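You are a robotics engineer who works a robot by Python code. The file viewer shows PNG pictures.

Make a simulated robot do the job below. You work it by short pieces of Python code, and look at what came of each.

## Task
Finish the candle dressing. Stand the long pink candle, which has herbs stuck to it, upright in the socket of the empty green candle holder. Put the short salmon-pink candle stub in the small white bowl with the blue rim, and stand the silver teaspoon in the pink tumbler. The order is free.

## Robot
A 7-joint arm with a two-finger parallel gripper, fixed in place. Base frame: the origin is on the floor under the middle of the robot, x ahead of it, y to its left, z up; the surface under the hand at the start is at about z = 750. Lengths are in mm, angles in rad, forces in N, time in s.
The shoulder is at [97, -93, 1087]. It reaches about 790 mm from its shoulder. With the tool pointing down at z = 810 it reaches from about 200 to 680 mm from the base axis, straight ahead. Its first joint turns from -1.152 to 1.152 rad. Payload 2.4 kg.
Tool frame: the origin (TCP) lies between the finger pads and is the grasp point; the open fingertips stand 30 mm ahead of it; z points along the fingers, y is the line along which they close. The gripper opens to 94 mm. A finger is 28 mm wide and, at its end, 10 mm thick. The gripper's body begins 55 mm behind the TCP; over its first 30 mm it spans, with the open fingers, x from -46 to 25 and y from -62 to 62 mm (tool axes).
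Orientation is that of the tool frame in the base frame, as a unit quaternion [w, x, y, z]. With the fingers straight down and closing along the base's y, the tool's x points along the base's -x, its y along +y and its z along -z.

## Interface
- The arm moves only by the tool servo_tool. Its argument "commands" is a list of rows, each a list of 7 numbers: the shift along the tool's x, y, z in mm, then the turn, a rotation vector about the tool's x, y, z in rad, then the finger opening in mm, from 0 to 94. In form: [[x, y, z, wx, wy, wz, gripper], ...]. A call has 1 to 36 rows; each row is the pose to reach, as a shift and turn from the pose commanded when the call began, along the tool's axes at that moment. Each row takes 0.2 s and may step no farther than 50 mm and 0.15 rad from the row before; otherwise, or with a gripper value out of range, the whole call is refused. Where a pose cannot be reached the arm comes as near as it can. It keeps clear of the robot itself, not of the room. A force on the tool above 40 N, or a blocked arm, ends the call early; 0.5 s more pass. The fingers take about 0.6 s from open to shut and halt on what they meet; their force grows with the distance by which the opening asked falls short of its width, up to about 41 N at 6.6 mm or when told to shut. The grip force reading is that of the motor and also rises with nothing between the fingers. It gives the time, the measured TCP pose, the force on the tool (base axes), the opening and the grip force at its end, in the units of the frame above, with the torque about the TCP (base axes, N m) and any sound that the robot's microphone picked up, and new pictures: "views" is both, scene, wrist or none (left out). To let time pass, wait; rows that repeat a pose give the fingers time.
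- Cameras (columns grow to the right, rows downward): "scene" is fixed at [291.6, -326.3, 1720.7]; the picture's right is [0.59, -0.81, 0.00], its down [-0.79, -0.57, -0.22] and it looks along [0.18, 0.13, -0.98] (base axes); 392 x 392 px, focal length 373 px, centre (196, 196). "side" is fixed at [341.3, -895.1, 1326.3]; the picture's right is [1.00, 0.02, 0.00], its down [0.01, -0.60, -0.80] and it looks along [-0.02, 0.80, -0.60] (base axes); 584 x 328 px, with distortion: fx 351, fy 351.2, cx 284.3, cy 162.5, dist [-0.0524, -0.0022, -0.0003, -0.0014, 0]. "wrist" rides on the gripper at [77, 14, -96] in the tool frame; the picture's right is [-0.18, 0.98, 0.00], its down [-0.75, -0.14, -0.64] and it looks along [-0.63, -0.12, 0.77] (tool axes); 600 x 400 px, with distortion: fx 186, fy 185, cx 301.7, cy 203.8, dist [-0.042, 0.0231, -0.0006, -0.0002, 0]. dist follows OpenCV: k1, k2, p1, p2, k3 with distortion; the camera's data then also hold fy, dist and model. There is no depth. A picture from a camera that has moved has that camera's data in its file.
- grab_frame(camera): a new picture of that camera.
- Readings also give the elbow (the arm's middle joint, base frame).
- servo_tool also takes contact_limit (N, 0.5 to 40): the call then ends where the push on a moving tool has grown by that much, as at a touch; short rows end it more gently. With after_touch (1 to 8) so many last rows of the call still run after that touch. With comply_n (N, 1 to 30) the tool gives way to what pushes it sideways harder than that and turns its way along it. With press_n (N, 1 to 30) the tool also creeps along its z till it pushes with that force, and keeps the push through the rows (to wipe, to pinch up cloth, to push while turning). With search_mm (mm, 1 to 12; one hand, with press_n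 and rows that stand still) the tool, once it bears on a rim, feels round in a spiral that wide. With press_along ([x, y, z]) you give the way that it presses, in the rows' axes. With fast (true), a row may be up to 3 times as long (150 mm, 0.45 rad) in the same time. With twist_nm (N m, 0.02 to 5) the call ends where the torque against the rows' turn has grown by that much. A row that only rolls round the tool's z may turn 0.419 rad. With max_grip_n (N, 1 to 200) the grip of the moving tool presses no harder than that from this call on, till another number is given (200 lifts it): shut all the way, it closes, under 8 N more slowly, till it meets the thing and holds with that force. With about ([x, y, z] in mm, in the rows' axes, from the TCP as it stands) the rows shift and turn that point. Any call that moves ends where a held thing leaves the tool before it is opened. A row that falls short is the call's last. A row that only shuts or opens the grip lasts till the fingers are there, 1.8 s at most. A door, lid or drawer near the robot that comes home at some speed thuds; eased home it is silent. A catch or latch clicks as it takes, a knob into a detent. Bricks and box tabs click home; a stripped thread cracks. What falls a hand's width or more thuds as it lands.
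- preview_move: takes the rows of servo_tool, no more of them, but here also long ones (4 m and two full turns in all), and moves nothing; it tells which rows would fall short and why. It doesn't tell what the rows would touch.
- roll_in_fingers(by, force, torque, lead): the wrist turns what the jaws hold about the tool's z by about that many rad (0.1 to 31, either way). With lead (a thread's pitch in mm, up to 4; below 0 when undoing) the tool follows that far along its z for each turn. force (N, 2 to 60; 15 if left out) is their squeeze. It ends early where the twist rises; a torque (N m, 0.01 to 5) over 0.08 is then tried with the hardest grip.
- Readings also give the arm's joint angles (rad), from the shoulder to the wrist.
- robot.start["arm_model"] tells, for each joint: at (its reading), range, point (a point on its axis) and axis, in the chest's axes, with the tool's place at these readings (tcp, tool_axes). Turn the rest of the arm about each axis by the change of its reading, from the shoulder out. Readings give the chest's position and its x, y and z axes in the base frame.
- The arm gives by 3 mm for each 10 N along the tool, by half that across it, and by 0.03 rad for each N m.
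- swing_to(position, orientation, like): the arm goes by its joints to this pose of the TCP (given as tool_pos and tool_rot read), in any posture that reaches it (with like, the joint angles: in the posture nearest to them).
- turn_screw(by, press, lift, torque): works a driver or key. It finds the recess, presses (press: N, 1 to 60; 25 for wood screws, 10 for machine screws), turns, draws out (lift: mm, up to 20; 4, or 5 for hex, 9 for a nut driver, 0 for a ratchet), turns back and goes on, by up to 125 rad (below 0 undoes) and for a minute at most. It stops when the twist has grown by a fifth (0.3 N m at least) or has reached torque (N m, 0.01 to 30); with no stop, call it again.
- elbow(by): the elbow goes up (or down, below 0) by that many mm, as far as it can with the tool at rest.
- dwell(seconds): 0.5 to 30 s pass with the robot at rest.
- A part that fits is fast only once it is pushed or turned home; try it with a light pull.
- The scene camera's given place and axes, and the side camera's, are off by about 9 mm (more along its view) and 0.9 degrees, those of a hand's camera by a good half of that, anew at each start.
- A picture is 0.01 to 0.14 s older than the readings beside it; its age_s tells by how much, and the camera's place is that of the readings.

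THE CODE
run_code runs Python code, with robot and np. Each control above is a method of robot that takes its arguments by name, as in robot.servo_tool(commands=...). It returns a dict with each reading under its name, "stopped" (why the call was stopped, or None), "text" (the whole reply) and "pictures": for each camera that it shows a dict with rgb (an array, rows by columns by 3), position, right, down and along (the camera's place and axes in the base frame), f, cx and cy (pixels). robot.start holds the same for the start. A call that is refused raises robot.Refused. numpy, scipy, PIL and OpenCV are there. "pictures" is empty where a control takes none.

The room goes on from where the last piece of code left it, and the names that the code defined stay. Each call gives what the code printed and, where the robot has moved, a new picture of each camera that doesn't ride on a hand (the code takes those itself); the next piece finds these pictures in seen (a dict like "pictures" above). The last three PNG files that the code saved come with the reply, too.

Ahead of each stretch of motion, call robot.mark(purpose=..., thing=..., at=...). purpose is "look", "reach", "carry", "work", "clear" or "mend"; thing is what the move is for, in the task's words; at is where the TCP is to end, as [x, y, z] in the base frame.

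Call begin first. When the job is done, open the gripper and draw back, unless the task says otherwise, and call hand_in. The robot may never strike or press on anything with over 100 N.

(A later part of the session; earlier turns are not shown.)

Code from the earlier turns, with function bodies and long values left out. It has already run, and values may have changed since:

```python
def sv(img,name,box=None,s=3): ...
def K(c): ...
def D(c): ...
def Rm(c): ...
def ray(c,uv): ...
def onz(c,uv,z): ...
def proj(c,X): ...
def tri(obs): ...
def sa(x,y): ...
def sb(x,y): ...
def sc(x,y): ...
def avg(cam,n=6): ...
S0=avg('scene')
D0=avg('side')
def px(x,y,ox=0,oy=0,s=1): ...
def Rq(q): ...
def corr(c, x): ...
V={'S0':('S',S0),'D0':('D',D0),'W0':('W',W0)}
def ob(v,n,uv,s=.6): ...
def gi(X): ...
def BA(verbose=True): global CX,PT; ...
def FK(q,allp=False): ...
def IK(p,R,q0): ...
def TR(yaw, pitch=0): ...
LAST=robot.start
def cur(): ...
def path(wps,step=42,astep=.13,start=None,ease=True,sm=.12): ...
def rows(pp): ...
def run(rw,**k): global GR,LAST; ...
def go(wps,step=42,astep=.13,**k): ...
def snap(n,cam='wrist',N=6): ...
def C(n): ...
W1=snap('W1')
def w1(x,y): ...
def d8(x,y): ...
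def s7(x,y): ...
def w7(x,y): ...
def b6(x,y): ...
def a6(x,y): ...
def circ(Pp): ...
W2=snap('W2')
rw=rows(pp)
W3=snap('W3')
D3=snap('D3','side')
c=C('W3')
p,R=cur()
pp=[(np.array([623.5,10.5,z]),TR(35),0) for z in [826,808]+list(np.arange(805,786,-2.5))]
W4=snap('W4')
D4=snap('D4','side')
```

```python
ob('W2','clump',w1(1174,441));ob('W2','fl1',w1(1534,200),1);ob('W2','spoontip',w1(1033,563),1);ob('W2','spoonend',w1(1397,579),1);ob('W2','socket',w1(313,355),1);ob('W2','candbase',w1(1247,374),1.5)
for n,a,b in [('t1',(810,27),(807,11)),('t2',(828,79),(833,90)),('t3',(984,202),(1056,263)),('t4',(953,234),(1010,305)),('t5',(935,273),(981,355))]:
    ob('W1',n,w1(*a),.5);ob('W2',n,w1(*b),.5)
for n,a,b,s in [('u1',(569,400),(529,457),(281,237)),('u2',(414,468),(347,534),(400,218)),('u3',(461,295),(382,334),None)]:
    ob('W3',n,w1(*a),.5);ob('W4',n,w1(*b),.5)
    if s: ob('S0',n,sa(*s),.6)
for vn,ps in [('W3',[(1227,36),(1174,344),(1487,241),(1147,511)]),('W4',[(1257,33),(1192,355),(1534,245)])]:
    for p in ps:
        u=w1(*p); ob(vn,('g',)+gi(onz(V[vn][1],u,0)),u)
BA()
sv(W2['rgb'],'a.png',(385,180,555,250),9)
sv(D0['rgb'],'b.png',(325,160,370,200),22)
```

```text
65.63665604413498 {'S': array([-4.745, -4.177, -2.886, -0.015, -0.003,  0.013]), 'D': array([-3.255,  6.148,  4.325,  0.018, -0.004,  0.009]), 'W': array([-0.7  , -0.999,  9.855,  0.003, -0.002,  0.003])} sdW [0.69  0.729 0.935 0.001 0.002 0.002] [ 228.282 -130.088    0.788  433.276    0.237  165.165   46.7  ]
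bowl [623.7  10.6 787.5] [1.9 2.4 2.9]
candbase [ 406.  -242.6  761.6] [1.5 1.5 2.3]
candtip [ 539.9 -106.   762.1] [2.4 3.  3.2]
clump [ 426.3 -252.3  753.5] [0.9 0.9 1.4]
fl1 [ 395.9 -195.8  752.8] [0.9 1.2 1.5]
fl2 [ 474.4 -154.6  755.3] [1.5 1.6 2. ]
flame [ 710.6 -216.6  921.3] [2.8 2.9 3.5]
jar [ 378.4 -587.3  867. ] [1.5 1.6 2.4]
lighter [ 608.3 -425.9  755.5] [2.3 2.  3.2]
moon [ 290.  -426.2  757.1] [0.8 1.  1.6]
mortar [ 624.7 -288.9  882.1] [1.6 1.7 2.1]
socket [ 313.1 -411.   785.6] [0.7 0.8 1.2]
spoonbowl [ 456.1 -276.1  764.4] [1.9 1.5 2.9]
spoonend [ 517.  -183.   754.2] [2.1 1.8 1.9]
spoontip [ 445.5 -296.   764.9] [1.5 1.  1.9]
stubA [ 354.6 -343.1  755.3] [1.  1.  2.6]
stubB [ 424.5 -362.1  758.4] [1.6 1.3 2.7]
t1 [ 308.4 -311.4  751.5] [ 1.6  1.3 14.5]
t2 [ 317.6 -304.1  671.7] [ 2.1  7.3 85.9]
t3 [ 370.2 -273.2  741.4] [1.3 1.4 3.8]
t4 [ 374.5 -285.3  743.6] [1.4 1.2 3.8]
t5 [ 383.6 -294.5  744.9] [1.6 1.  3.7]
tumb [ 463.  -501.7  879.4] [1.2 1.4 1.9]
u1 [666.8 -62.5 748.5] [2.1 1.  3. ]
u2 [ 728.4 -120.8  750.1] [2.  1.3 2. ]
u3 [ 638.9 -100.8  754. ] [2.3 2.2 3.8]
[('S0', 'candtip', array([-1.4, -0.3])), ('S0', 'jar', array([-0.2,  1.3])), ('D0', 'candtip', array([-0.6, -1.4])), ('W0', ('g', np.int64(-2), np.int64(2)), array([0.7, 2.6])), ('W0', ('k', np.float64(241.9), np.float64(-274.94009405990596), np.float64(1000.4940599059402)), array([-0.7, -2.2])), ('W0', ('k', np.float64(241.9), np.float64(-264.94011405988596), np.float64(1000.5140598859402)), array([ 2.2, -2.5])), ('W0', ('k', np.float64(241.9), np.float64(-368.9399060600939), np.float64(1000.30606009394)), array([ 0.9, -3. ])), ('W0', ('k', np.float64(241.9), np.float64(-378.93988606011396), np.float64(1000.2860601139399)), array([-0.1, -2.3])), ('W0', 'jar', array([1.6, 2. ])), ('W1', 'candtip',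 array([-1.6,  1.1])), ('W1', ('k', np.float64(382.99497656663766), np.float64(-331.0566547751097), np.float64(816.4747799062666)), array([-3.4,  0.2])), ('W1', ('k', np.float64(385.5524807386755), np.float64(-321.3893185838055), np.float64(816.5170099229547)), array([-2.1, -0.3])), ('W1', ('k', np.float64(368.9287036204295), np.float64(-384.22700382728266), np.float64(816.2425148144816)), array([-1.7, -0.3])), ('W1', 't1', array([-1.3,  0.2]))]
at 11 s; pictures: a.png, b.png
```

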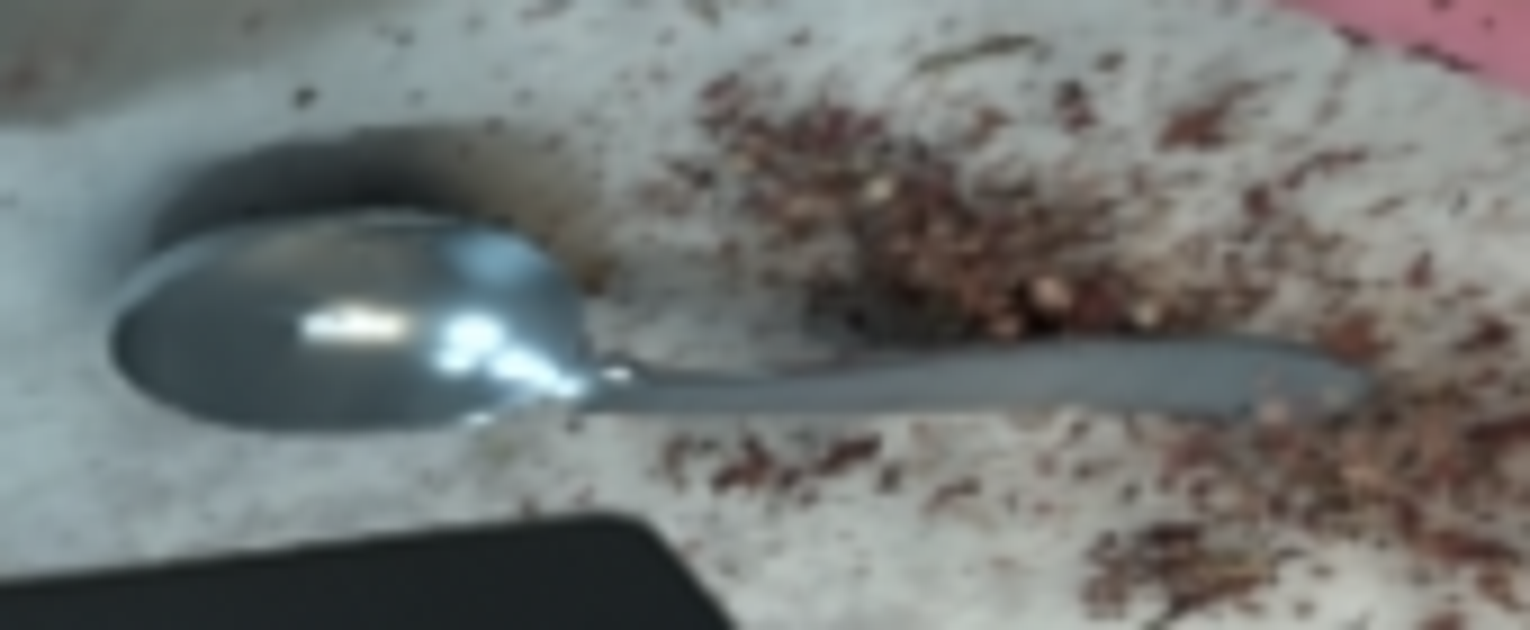

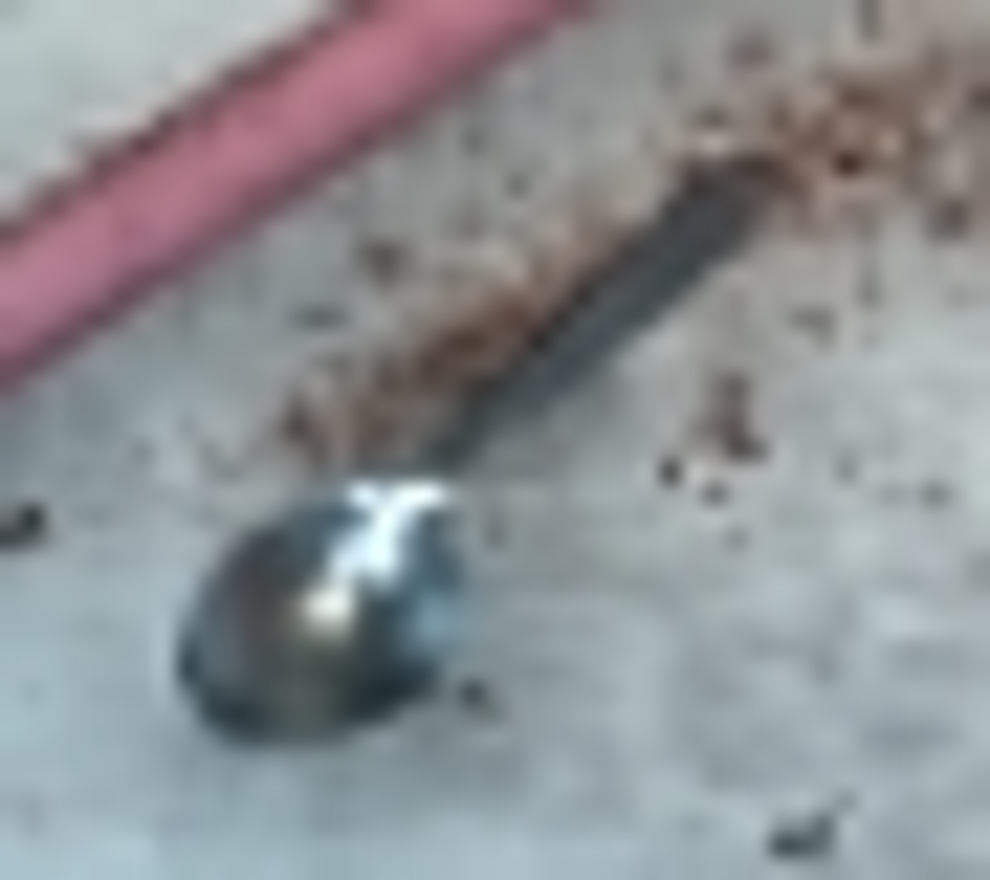

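```python
E=PT['spoonend'].copy();T_=PT['spoontip'].copy()
us=(E-T_)*[1,1,0];Ls=np.linalg.norm(us);us/=Ls;ns=np.array([-us[1],us[0],0]);print(Ls,np.degrees(np.arctan2(us[1],us[0])))
def onpl(c,uv,p,n):
    o,d=ray(c,uv);return o+d*((p-o)@n)/(d@n)
c=C('W2')
for x,y0,y1 in [(110,340,340),(590,365,408),(680,375,412),(800,377,414),(900,362,413),(1000,345,410),(1100,338,411),(1200,335,416),(1300,345,420),(1378,385,385)]:
    X=onpl(c,px(x,(y0+y1)/2,385,180,9),E,ns);a=onz(c,px(x,y0,385,180,9),X[2]);b=onz(c,px(x,y1,385,180,9),X[2])
    print(round((E-X)@us,1),X[2].round(1),round(abs((a-b)@ns),1))
q=np.array(LAST['joint angles'])
for nm,p,R in [('spoon',[510,-195,785],TR(57.7,-35)),('spoon45',[510,-195,785],TR(57.7,-45)),('tumb',[450,-490,900],TR(-48,35)),('cand',[475,-172,788],TR(45.6,-28)),('hold',[303,-395,865],TR(-55,62)),('hold',[297,-401,865],TR(-30,62)),('hold',[295,-411,865],TR(0,62))]:
    q,e=IK(np.array(p),R,q);print(nm,q,round(e,2))
sv(S0['rgb'],'a.png',(270,245,330,300),16)
sv(D0['rgb'],'b.png',(325,200,400,295),10)
```

```text
133.6472460373477 57.679851022935345
135.1 766.0 0.0
89.0 766.0 5.1
80.0 765.8 4.5
67.0 764.4 4.5
54.9 761.9 6.2
42.2 758.9 8.0
30.1 756.9 9.1
18.6 755.5 10.1
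8.0 755.0 9.4
-0.6 754.2 0.0
spoon [ 0.253 -0.106  1.318  1.299 -0.709  0.937 -0.605] 0.0
spoon45 [ 0.215 -0.11   1.413  1.169 -0.78   1.123 -0.556] 0.0
tumb [-0.106  1.155  1.097  1.237  0.53   0.24  -0.691] 0.01
cand [-0.453  0.825  1.28   1.306 -0.607  0.859 -0.695] 0.0
hold [-0.535  1.838  1.121  1.903 -0.367 -0.972  0.048] 0.0
hold [-0.301  1.821  1.14   1.808 -1.096 -0.985  0.195] 0.0
hold [-0.     1.604  1.216  1.527 -1.803 -1.136  0.442] 0.0
at 11 s; pictures: a.png, b.png
```

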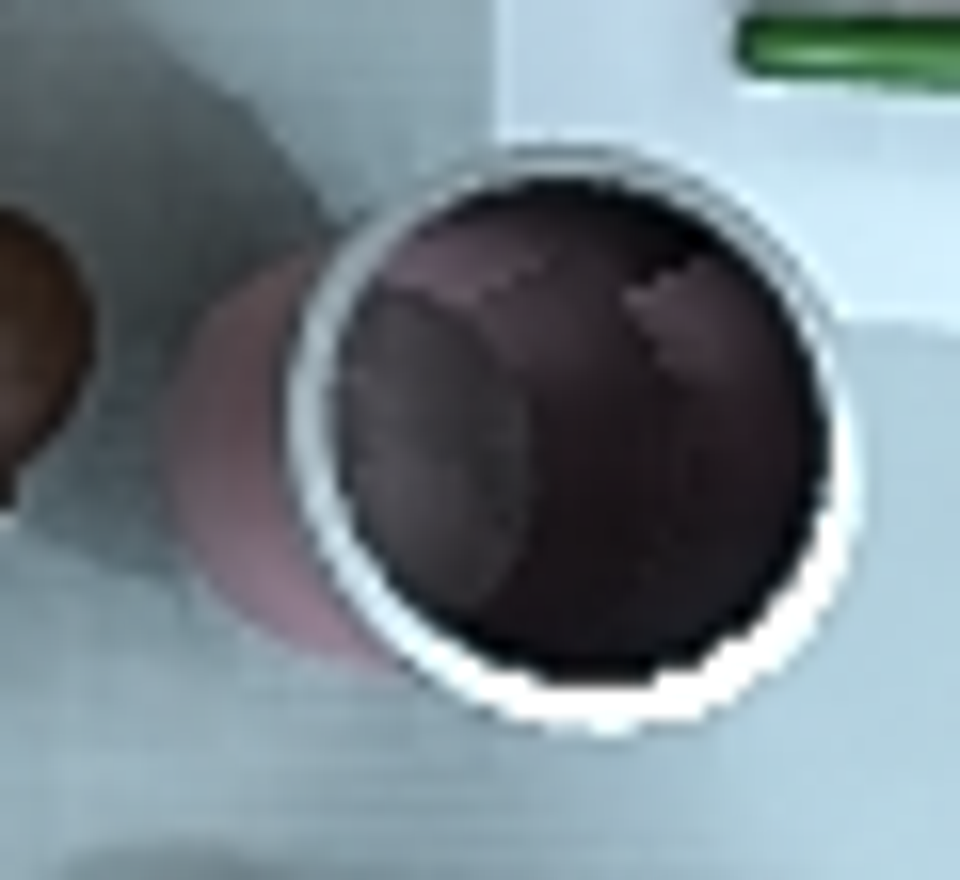

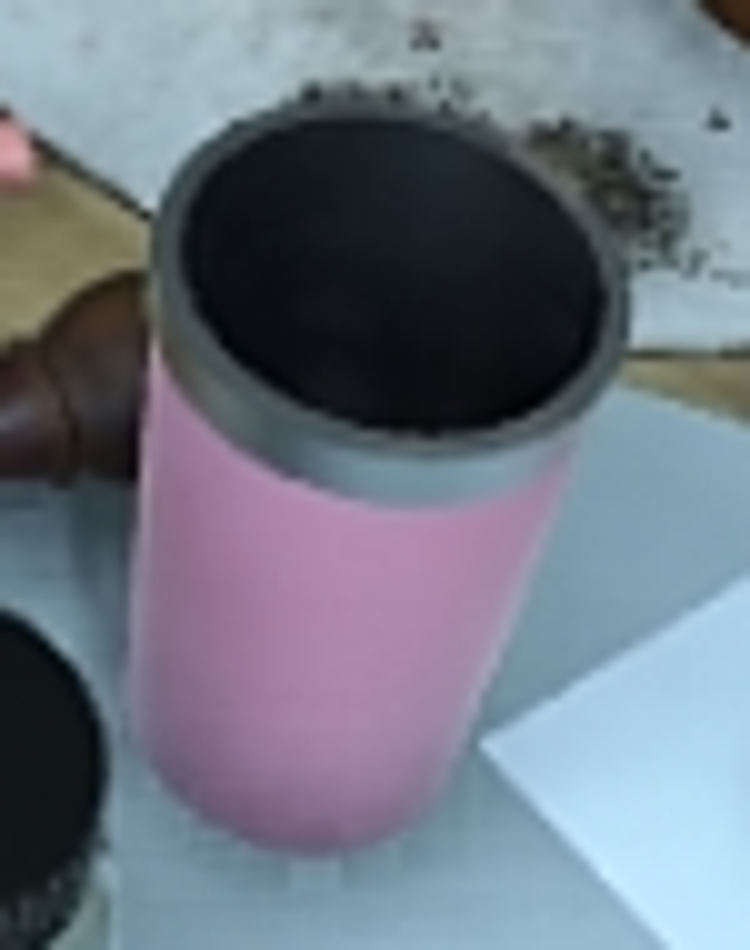

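```python
c=C('W1');p1,R1=W1['tp'],W1['tR']
for u in [(870,398),(905,393),(926,443),(953,448),(972,505),(985,510),(1030,597),(696,429),(665,433),(644,487),(618,497),(600,545),(555,650)]:
    print(u,(R1.T@(onpl(c,w1(*u),p1+R1@[14,0,0],R1[:,0])-p1)).round(1))
cs=C('S0')
for z in (755,762,770): print(z,circ([onz(cs,px(*u,270,245,16),z) for u in [(390,292),(470,320),(520,400),(530,470),(515,550),(480,605)]]))
```

```text
(870, 398) [14.  24.8 29.5]
(905, 393) [14.  33.7 29. ]
(926, 443) [14.  33.4  3.4]
(953, 448) [14.  38.3 -0.2]
(972, 505) [ 14.   36.6 -19.7]
(985, 510) [ 14.   38.3 -21.6]
(1030, 597) [ 14.   38.3 -42.2]
(696, 429) [ 14.  -22.1  28.2]
(665, 433) [ 14. -31.  29.]
(644, 487) [ 14.  -30.8   3.2]
(618, 497) [ 14.  -36.5   0.6]
(600, 545) [ 14.  -35.7 -16.2]
(555, 650) [ 14.  -35.4 -41.9]
755 (array([ 463.822, -504.   ]), np.float64(28.024022616798888))
762 (array([ 462.578, -502.675]), np.float64(27.82166708833795))
770 (array([ 461.157, -501.16 ]), np.float64(27.590403627220013))
at 11 s; pictures: none, as the robot has not moved
```

```python
p,R=cur()
Rs=TR(57.7,-50);Gt=np.array([-10.9,0,27.4]);G=E-38*us;G[2]=757
ts=G-Rs@Gt;print(ts)
robot.mark(purpose='clear',thing='short salmon-pink candle stub',at=list(map(float,p+[0,0,42])))
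run(rows([(p,R,28),(p+[0,0,8],R,28),(p+[0,0,26],R,28),(p+[0,0,42],R,28)]))
p,R=cur()
rw=rows(path([(p+[-35,-55,14],TR(43,-18),28),(ts+[6,10,50],TR(56,-46),28),(ts+[0,0,24],Rs,28)],step=40,astep=.135))
print(len(rw),robot.preview_move(commands=rw)['text'])
robot.mark(purpose='reach',thing='silver teaspoon',at=list(map(float,ts)))
run(rw)
W5=snap('W5');D5=snap('D5','side')
sv(W5['rgb'],'a.png',(0,0,600,280),2.6)
sv(D5['rgb'],'b.png',(290,80,440,210),8)
```

```text
[ 504.122 -203.309  782.962]
clock: 12.7
tool_pos: [621.9, 9.6, 838.4]
tool_rot: [-0.002, -0.301, 0.954, -0.001]
contact_force: [0.0, 0.1, 0.4]
ft_torque: [0.03, -0.02, -0.02]
gripper_width: 28.5
gripper_force: 0.0
joint angles: [0.091, -0.134, 1.178, 1.173, -0.005, 0.792, -0.562]
elbow: [413.5, 2.4, 1206.5]
joints allow a turn about the tool's z of: [3.665, -2.443]
chest position: [-0.4, -0.3, 1119.3]
chest axes: [[1.0, 0.0, 0.0], [0.0, 1.0, 0.0], [0.0, 0.0, 1.0]]
10 every row is in reach
clock: 15.1
tool_pos: [505.2, -203.7, 806.5]
tool_rot: [-0.37, -0.439, 0.793, -0.204]
contact_force: [-1.0, 0.0, 0.8]
ft_torque: [0.01, 0.01, 0.03]
gripper_width: 28.5
gripper_force: 0.0
joint angles: [0.194, -0.082, 1.386, 1.194, -0.831, 1.194, -0.543]
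elbow: [421.0, -58.7, 1147.2]
joints allow a turn about the tool's z of: [3.491, -2.443]
chest position: [-0.4, -0.3, 1119.3]
chest axes: [[1.0, 0.0, 0.0], [0.0, 1.0, 0.0], [0.0, 0.0, 1.0]]
at 15 s; pictures: scene, side, a.png, b.png
```

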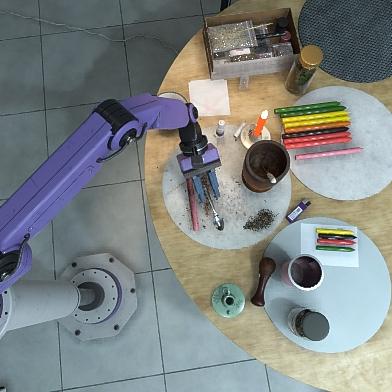

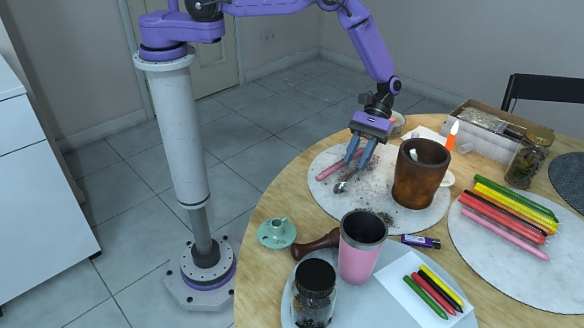

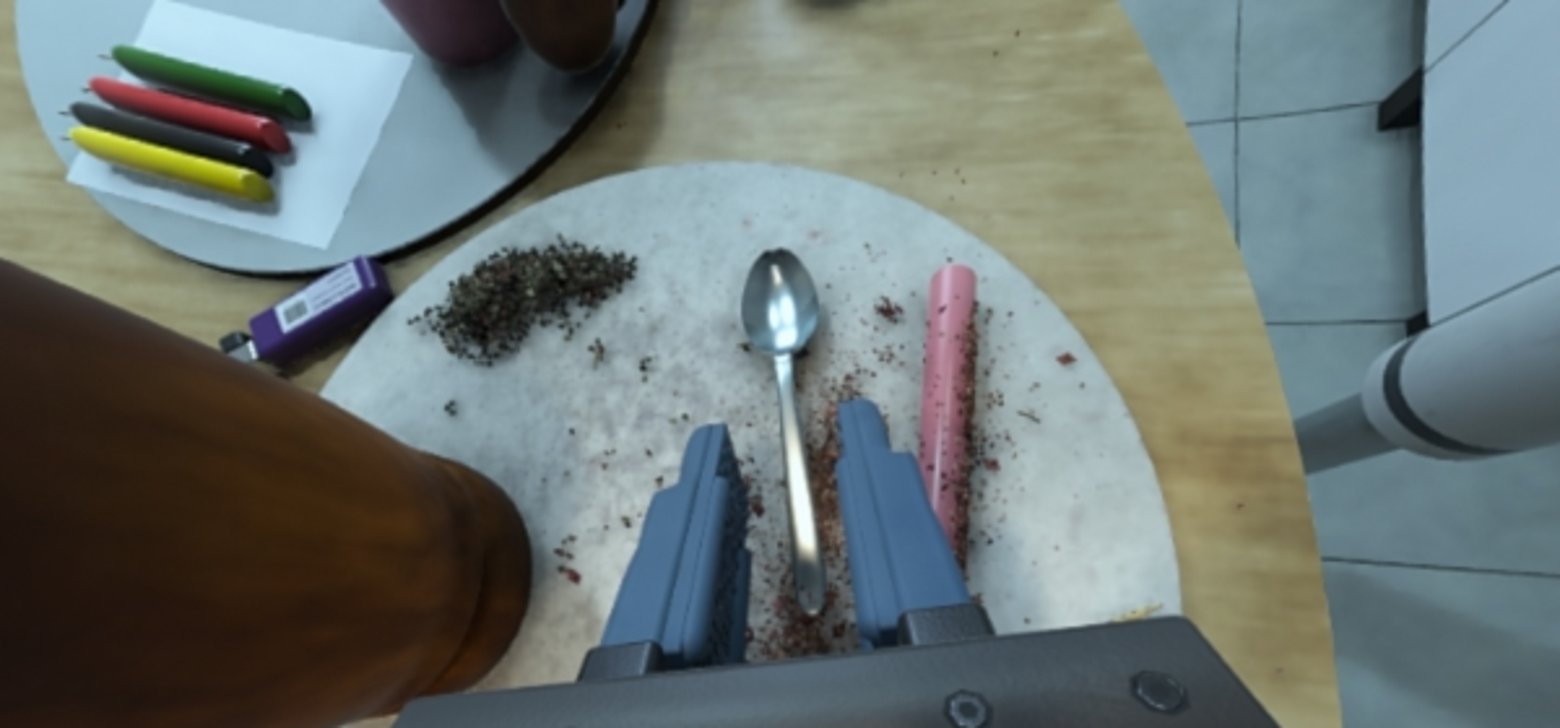

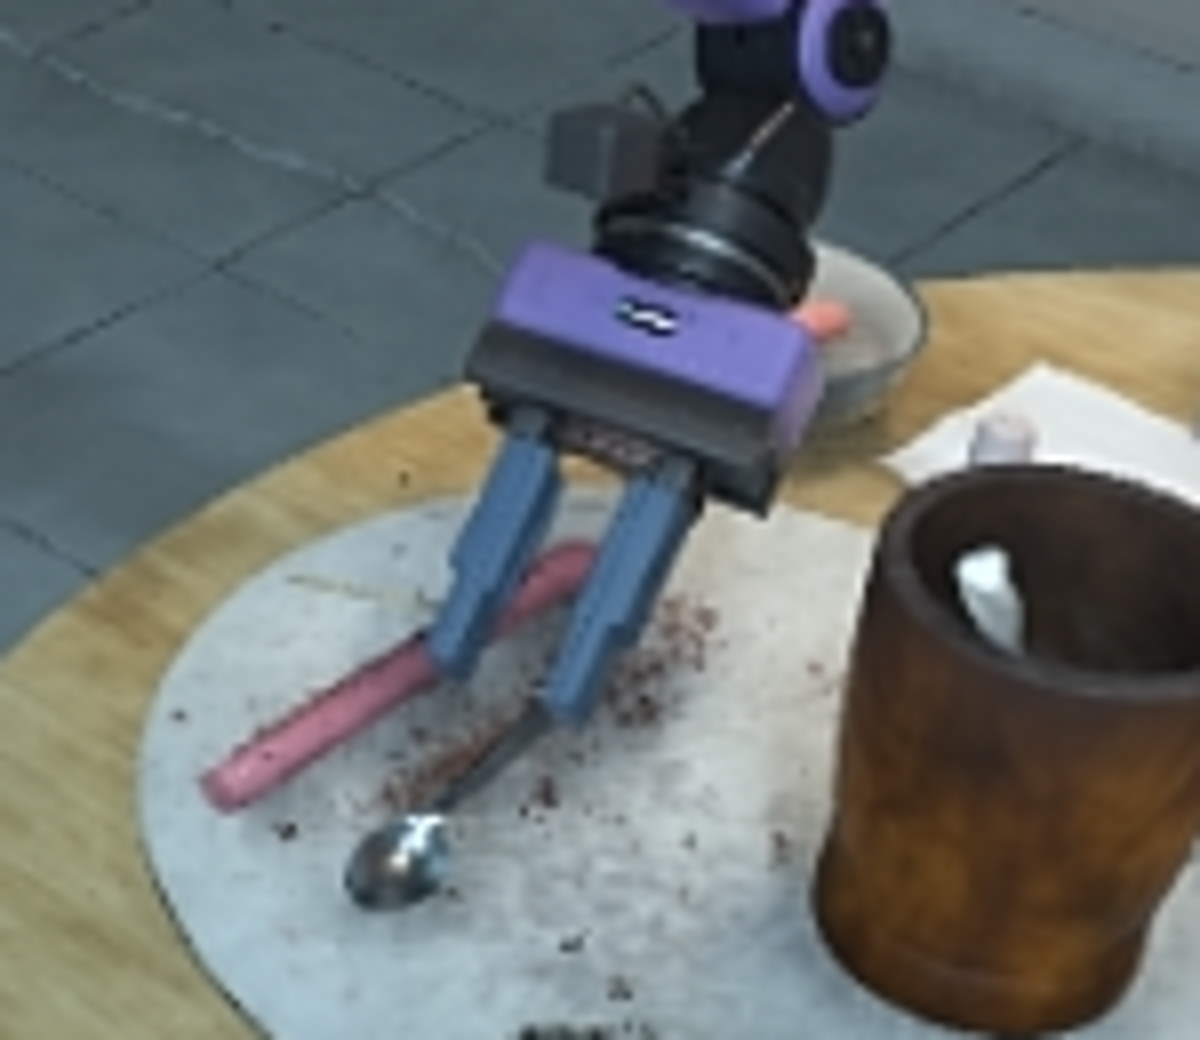

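```python
for n,u,s in [('clump',(887,310),.6),('fl1',(1066,359),.5),('spoontip',(777,249),.7),('spoonend',(814,616),.7),('t5',(902,173),.5),('t4',(935,173),.5),('t3',(963,181),.7)]:
    print(n,proj(C('W5'),PT[n])-w1(*u)); ob('W5',n,w1(*u),s)
BA(False);print(CX)
for n in ('spoontip','spoonend','clump','fl1','t5','t4','t3','socket','tumb','candbase','candtip'):print(n,PT[n])
c=C('W5');p,R=cur()
for u,z in [((777,249),765),((784,370),766),((797,480),759),((809,570),755.5),((814,616),754.5)]:
    X=onz(c,w1(*u),z);print(X,(E-X)@us,(X-E)@ns,R.T@(X-p))
print(R.T@(W5['position']-p),FK(LAST['joint angles'])[0])
sv(W5['rgb'],'a.png',(240,80,400,260),6)
```

```text
clump [1.193 1.717]
fl1 [0.269 3.387]
spoontip [-2.201  0.772]
spoonend [2.448 1.727]
t5 [-0.971  7.795]
t4 [-1.303  8.648]
t3 [-1.275 11.681]
{'S': array([-3.945, -4.872, -4.428, -0.014, -0.003,  0.012]), 'D': array([-3.489,  5.904,  2.691,  0.018, -0.004,  0.008]), 'W': array([-0.95 ,  0.255,  9.507,  0.002, -0.   ,  0.002])}
spoontip [ 445.567 -296.01   765.327]
spoonend [ 518.102 -184.276  755.33 ]
clump [ 426.935 -253.063  754.41 ]
fl1 [ 395.995 -197.31   754.602]
t5 [ 381.838 -296.182  750.91 ]
t4 [ 372.866 -287.451  750.378]
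t3 [ 368.051 -276.604  750.429]
socket [ 313.297 -411.737  786.406]
tumb [ 463.169 -502.728  880.264]
candbase [ 406.454 -243.363  762.543]
candtip [ 540.564 -106.872  762.968]
[ 444.386 -294.659  765.   ] 133.152208360456 1.6463836661773088 [ 38.538   3.131 110.45 ]
[ 472.868 -255.135  766.   ] 84.52341583122603 -1.2915554202256745 [ 8.046  0.006 72.57 ]
[ 493.639 -223.923  759.   ] 47.04152824736621 -2.157151056887234 [-21.412  -1.014  48.367]
[ 510.191 -197.839  755.5  ] 16.149746691524967 -2.1996302425834413 [-43.956  -1.181  26.958]
[ 518.753 -184.925  754.5  ] 0.6583354558493993 -2.529636855345712 [-54.681  -1.573  15.738]
[ 77.02   14.275 -96.259] [ 503.872 -204.855  805.549]
at 15 s; pictures: a.png
```

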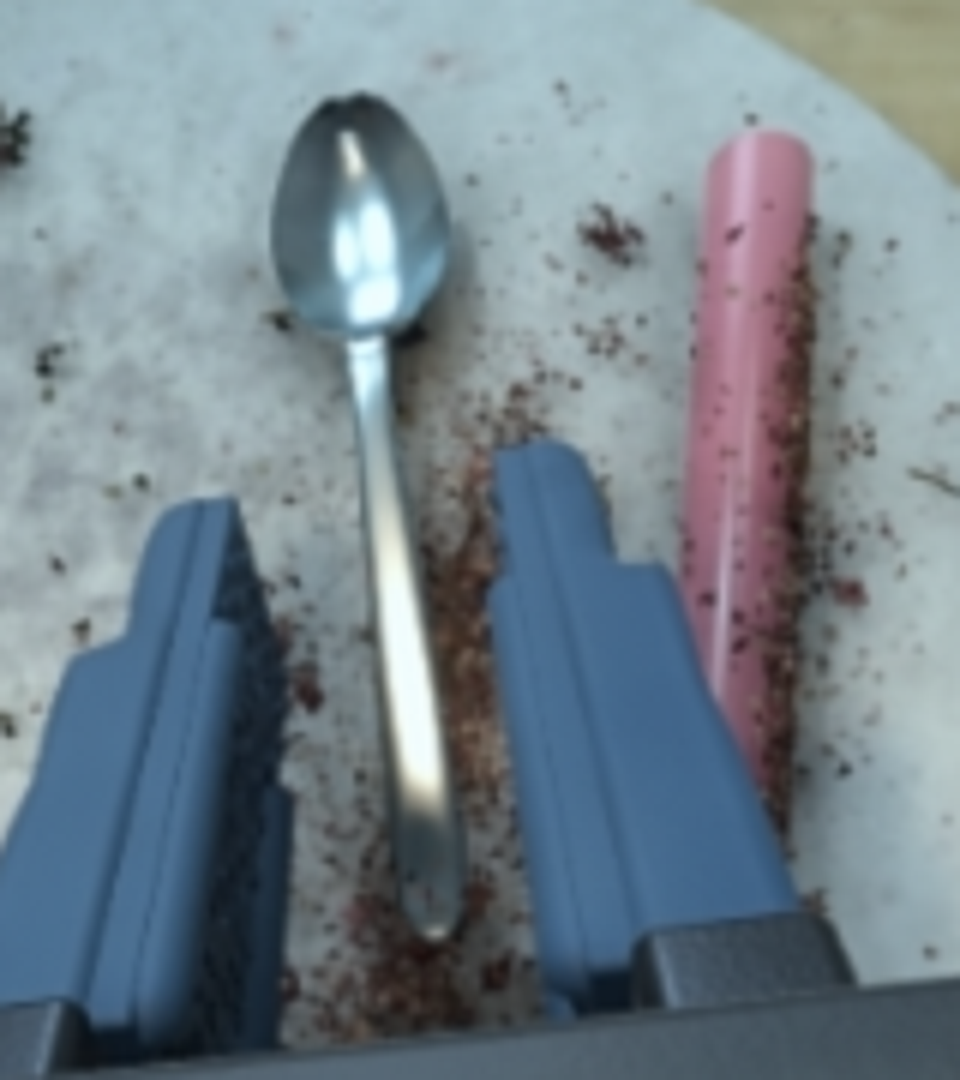

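```python
p,R=cur()
t=p-1.0*ns
robot.mark(purpose='reach',thing='silver teaspoon',at=[float(t[0]),float(t[1]),783.])
pp=[(np.array([t[0],t[1],z]),R,24) for z in [797,788]+list(np.arange(786.5,779.5,-1.2))]
run(rows(pp),contact_limit=2.5)
W6=snap('W6');D6=snap('D6','side')
sv(W6['rgb'],'a.png',(240,60,400,260),6)
sv(D6['rgb'],'b.png',(290,80,440,210),8)
```

```text
clock: 17.4
tool_pos: [505.0, -204.3, 784.4]
tool_rot: [-0.37, -0.439, 0.793, -0.204]
contact_force: [-0.9, -0.5, 0.3]
ft_torque: [-0.01, 0.0, 0.01]
gripper_width: 24.6
gripper_force: 0.0
joint angles: [0.19, -0.077, 1.463, 1.117, -0.834, 1.194, -0.545]
elbow: [422.5, -56.2, 1124.7]
joints allow a turn about the tool's z of: [3.491, -2.443]
chest position: [-0.4, -0.3, 1119.3]
chest axes: [[1.0, 0.0, 0.0], [0.0, 1.0, 0.0], [0.0, 0.0, 1.0]]
stopped in row 7: the force on the tool changed by as much as was asked; the commanded pose now lies on the row's line, as far along as the tool got
at 18 s; pictures: scene, side, a.png, b.png
```

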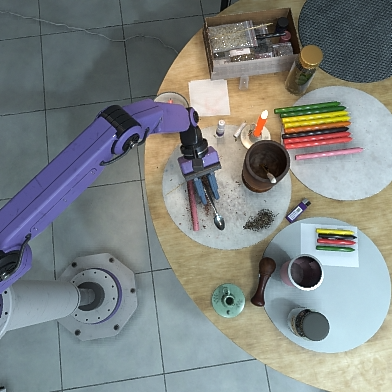

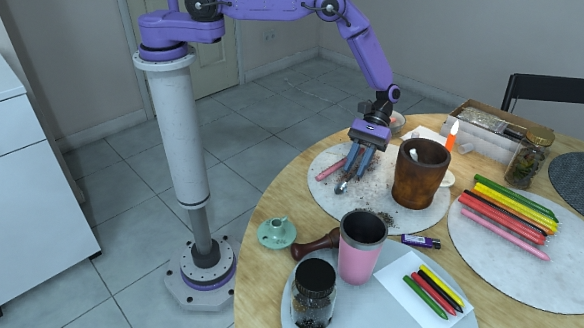

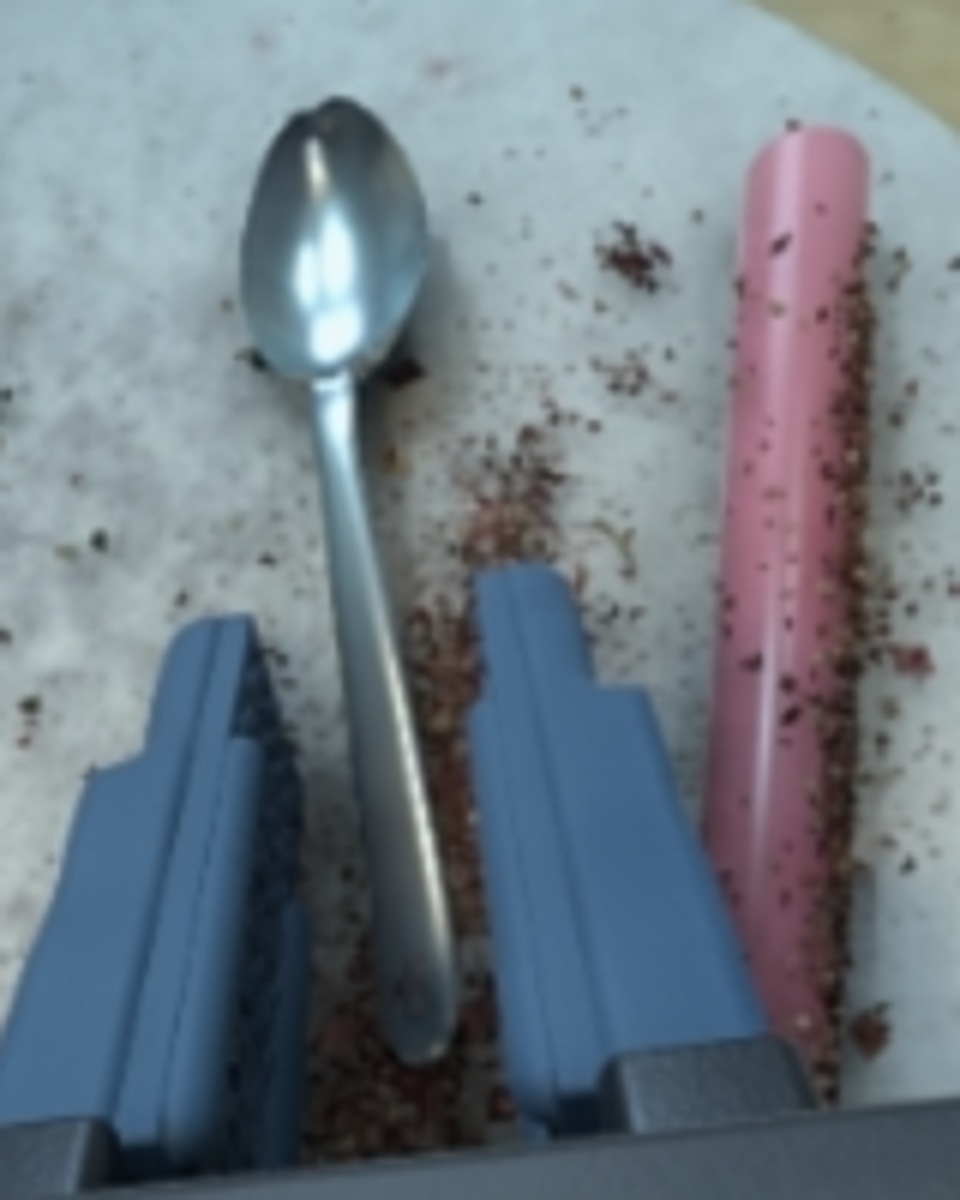

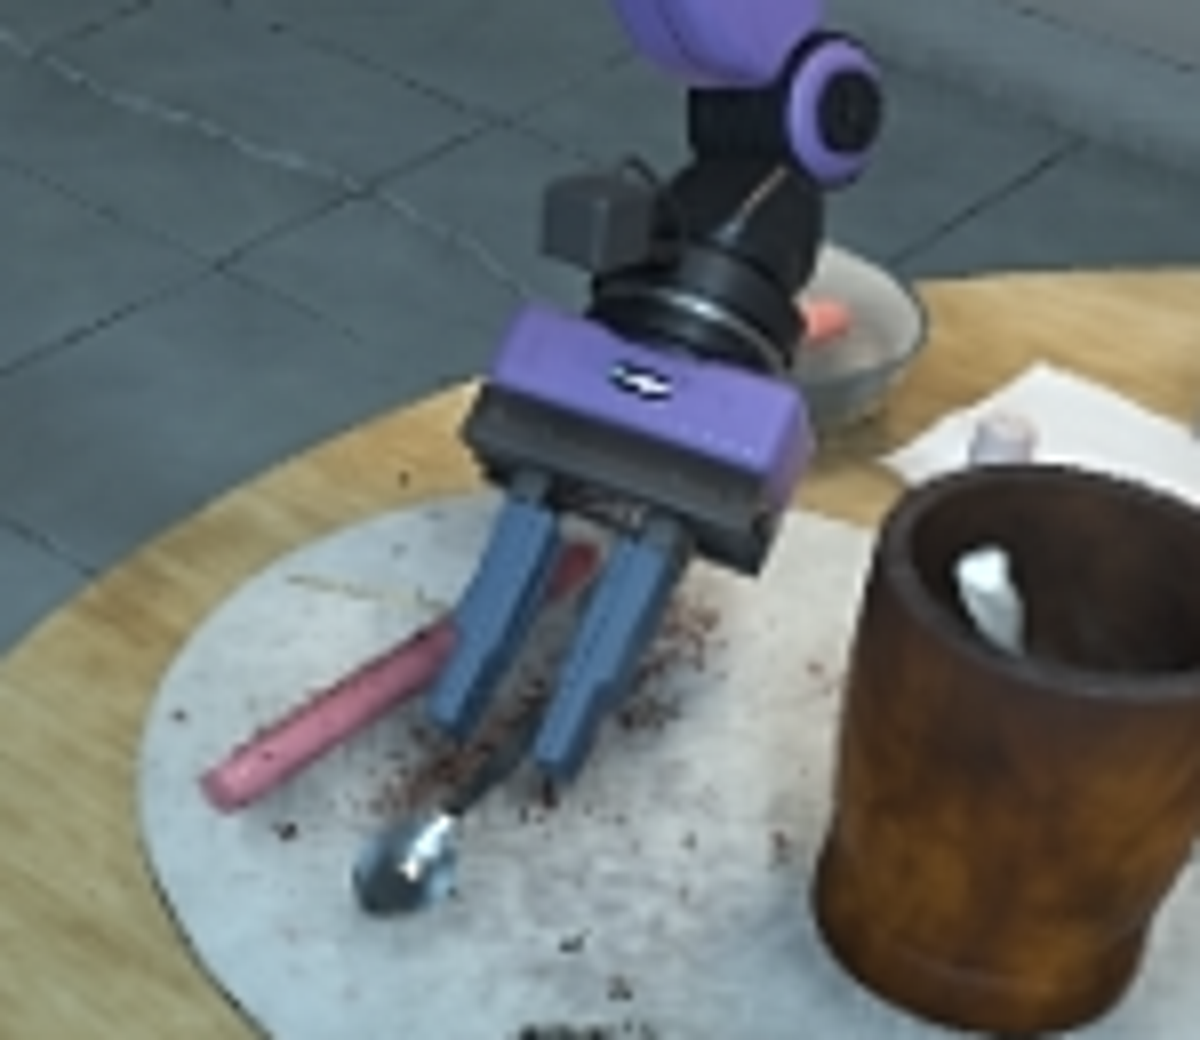

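```python
import time
ims=[]
for i in range(5):
    f=robot.grab_frame(camera='wrist'); ims.append(f['pictures']['wrist']['rgb'][65:245,265:335]); print(f.get('clock')); time.sleep(.13)
sv(np.hstack(ims),'a.png',None,4.5)
```

```text
None
None
None
None
None
at 21 s; pictures: a.png
```

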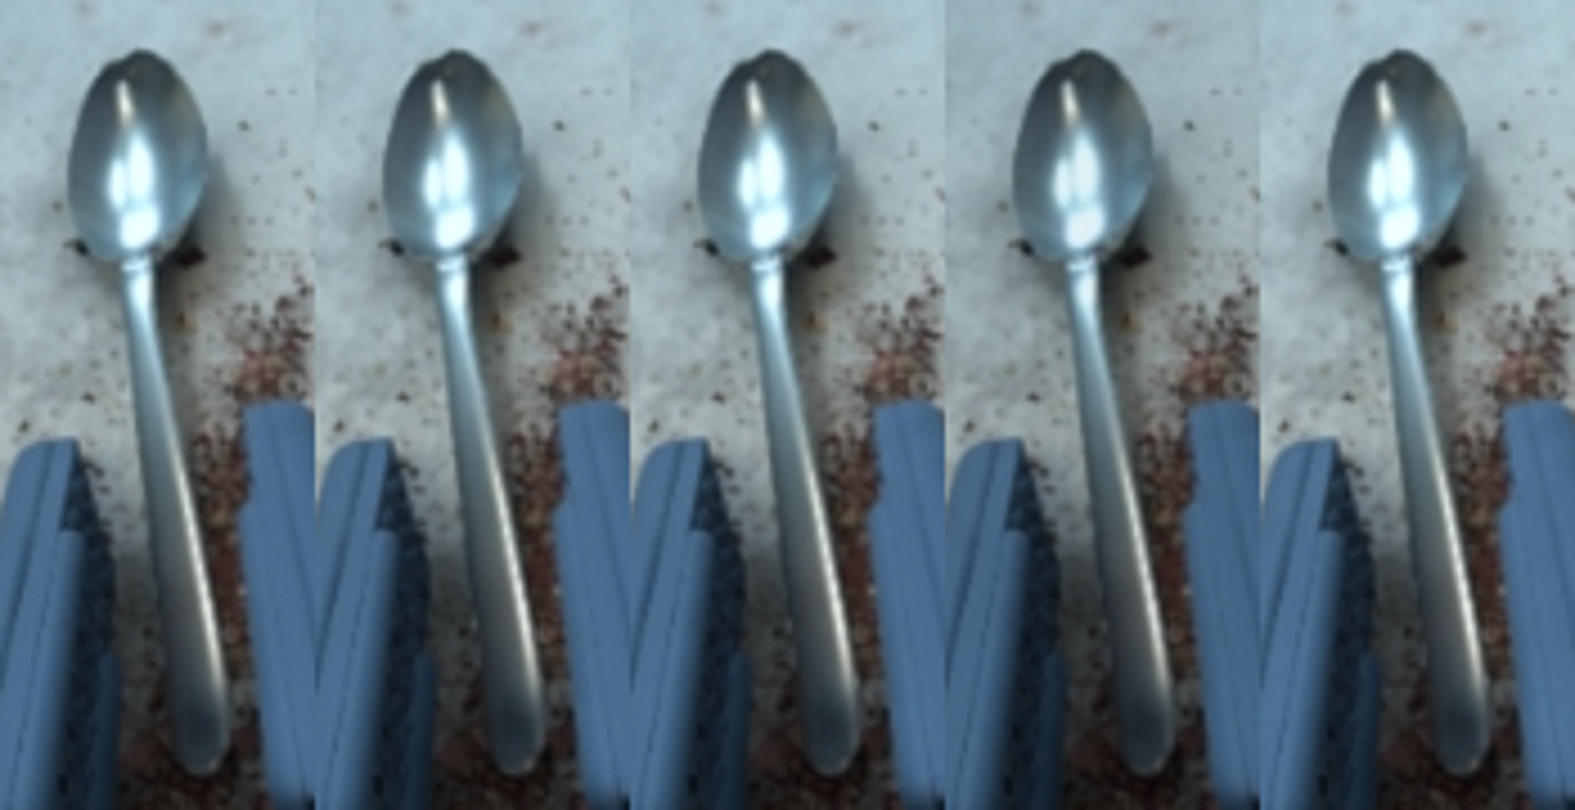

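```python
p,R=cur()
robot.mark(purpose='reach',thing='silver teaspoon',at=list(map(float,p-[0,0,.5])))
run(rows([(p-[0,0,.5],R,20),(p-[0,0,.5],R,0)]),max_grip_n=25)
W7=snap('W7');D7=snap('D7','side')
sv(W7['rgb'],'a.png',(240,60,400,260),6)
sv(D7['rgb'],'b.png',(290,80,440,210),8)
```

```text
clock: 22.3
tool_pos: [505.7, -205.0, 784.8]
tool_rot: [-0.37, -0.439, 0.793, -0.206]
contact_force: [0.7, 1.4, 3.2]
ft_torque: [-0.01, 0.02, -0.02]
gripper_width: 6.0
gripper_force: 17.5
joint angles: [0.188, -0.079, 1.464, 1.117, -0.838, 1.196, -0.538]
elbow: [422.3, -56.2, 1126.9]
joints allow a turn about the tool's z of: [3.491, -2.443]
chest position: [-0.4, -0.3, 1119.3]
chest axes: [[1.0, 0.0, 0.0], [0.0, 1.0, 0.0], [0.0, 0.0, 1.0]]
at 23 s; pictures: scene, side, a.png, b.png
```

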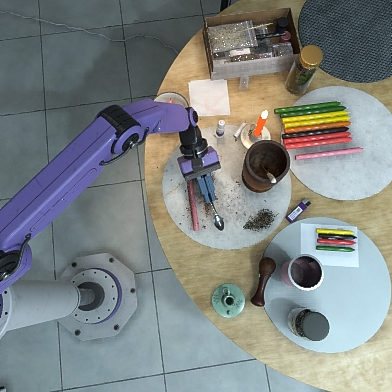

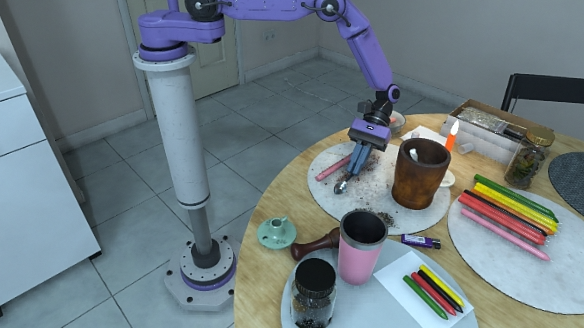

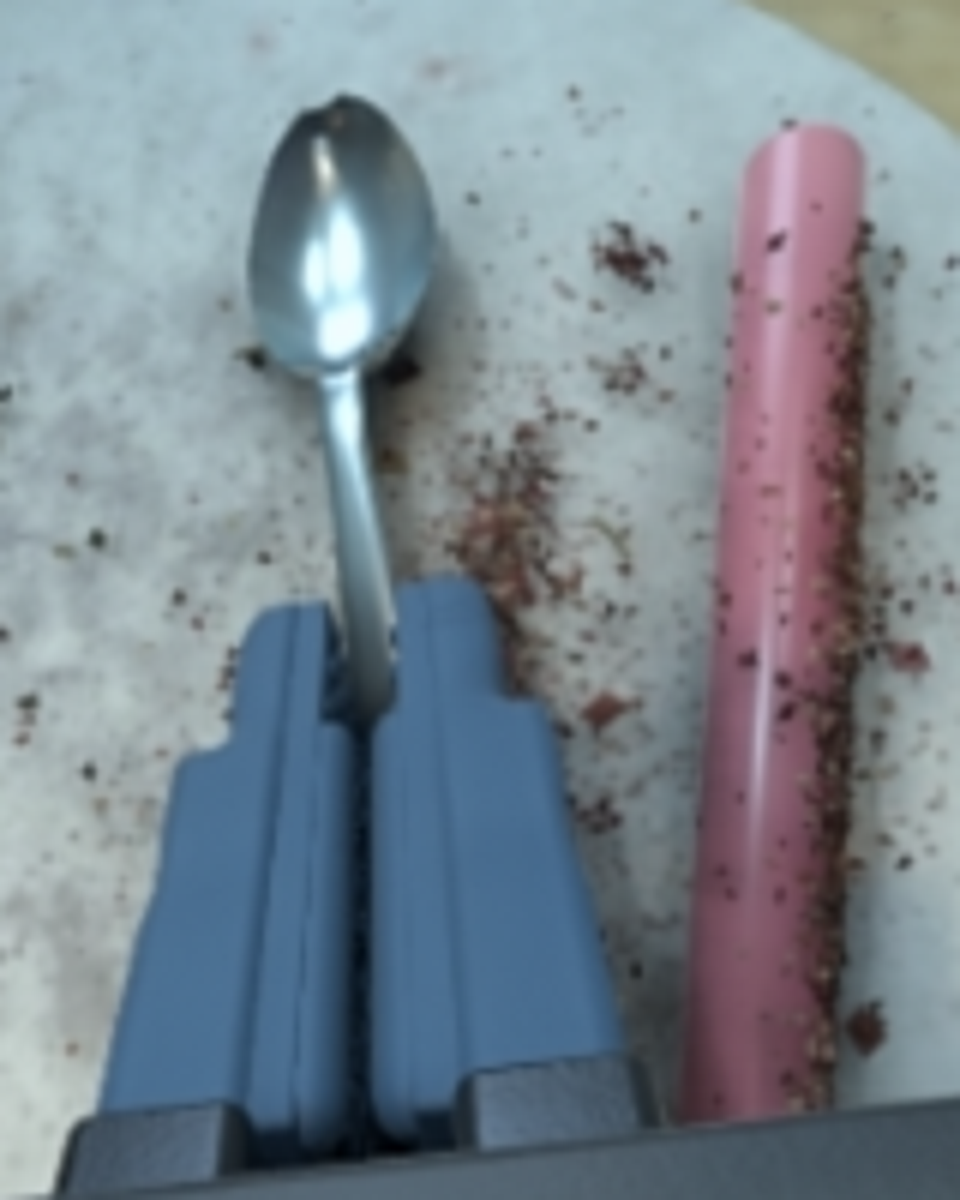

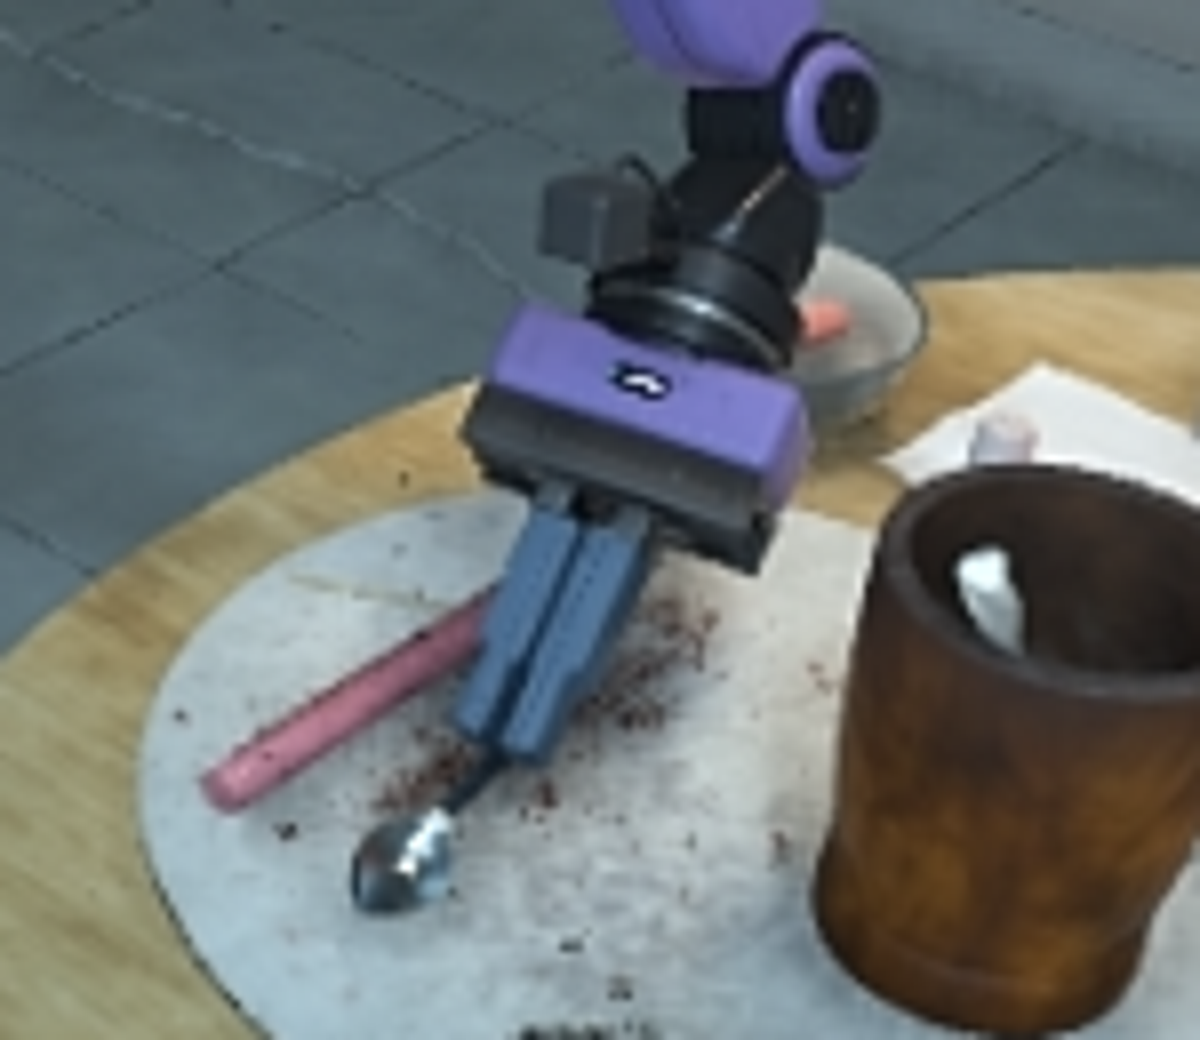

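```python
p,R=cur()
robot.mark(purpose='carry',thing='silver teaspoon',at=[462.,-501.,875.])
go([(p+[-3,0,38],TR(56,-46),0)],step=20)
W8=snap('W8');D8=snap('D8','side')
sv(W8['rgb'],'a.png',(240,60,400,260),6)
sv(D8['rgb'],'b.png',(290,80,440,210),8)
```

```text
clock: 23.9
tool_pos: [502.8, -205.0, 822.0]
tool_rot: [-0.345, -0.433, 0.812, -0.184]
contact_force: [-0.9, 0.2, 1.1]
ft_torque: [0.01, -0.04, 0.01]
gripper_width: 6.1
gripper_force: 25.6
joint angles: [0.204, -0.075, 1.302, 1.272, -0.785, 1.143, -0.557]
elbow: [416.5, -65.5, 1170.1]
joints allow a turn about the tool's z of: [3.491, -2.443]
chest position: [-0.4, -0.3, 1119.3]
chest axes: [[1.0, 0.0, 0.0], [0.0, 1.0, 0.0], [0.0, 0.0, 1.0]]
at 24 s; pictures: scene, side, a.png, b.png
```

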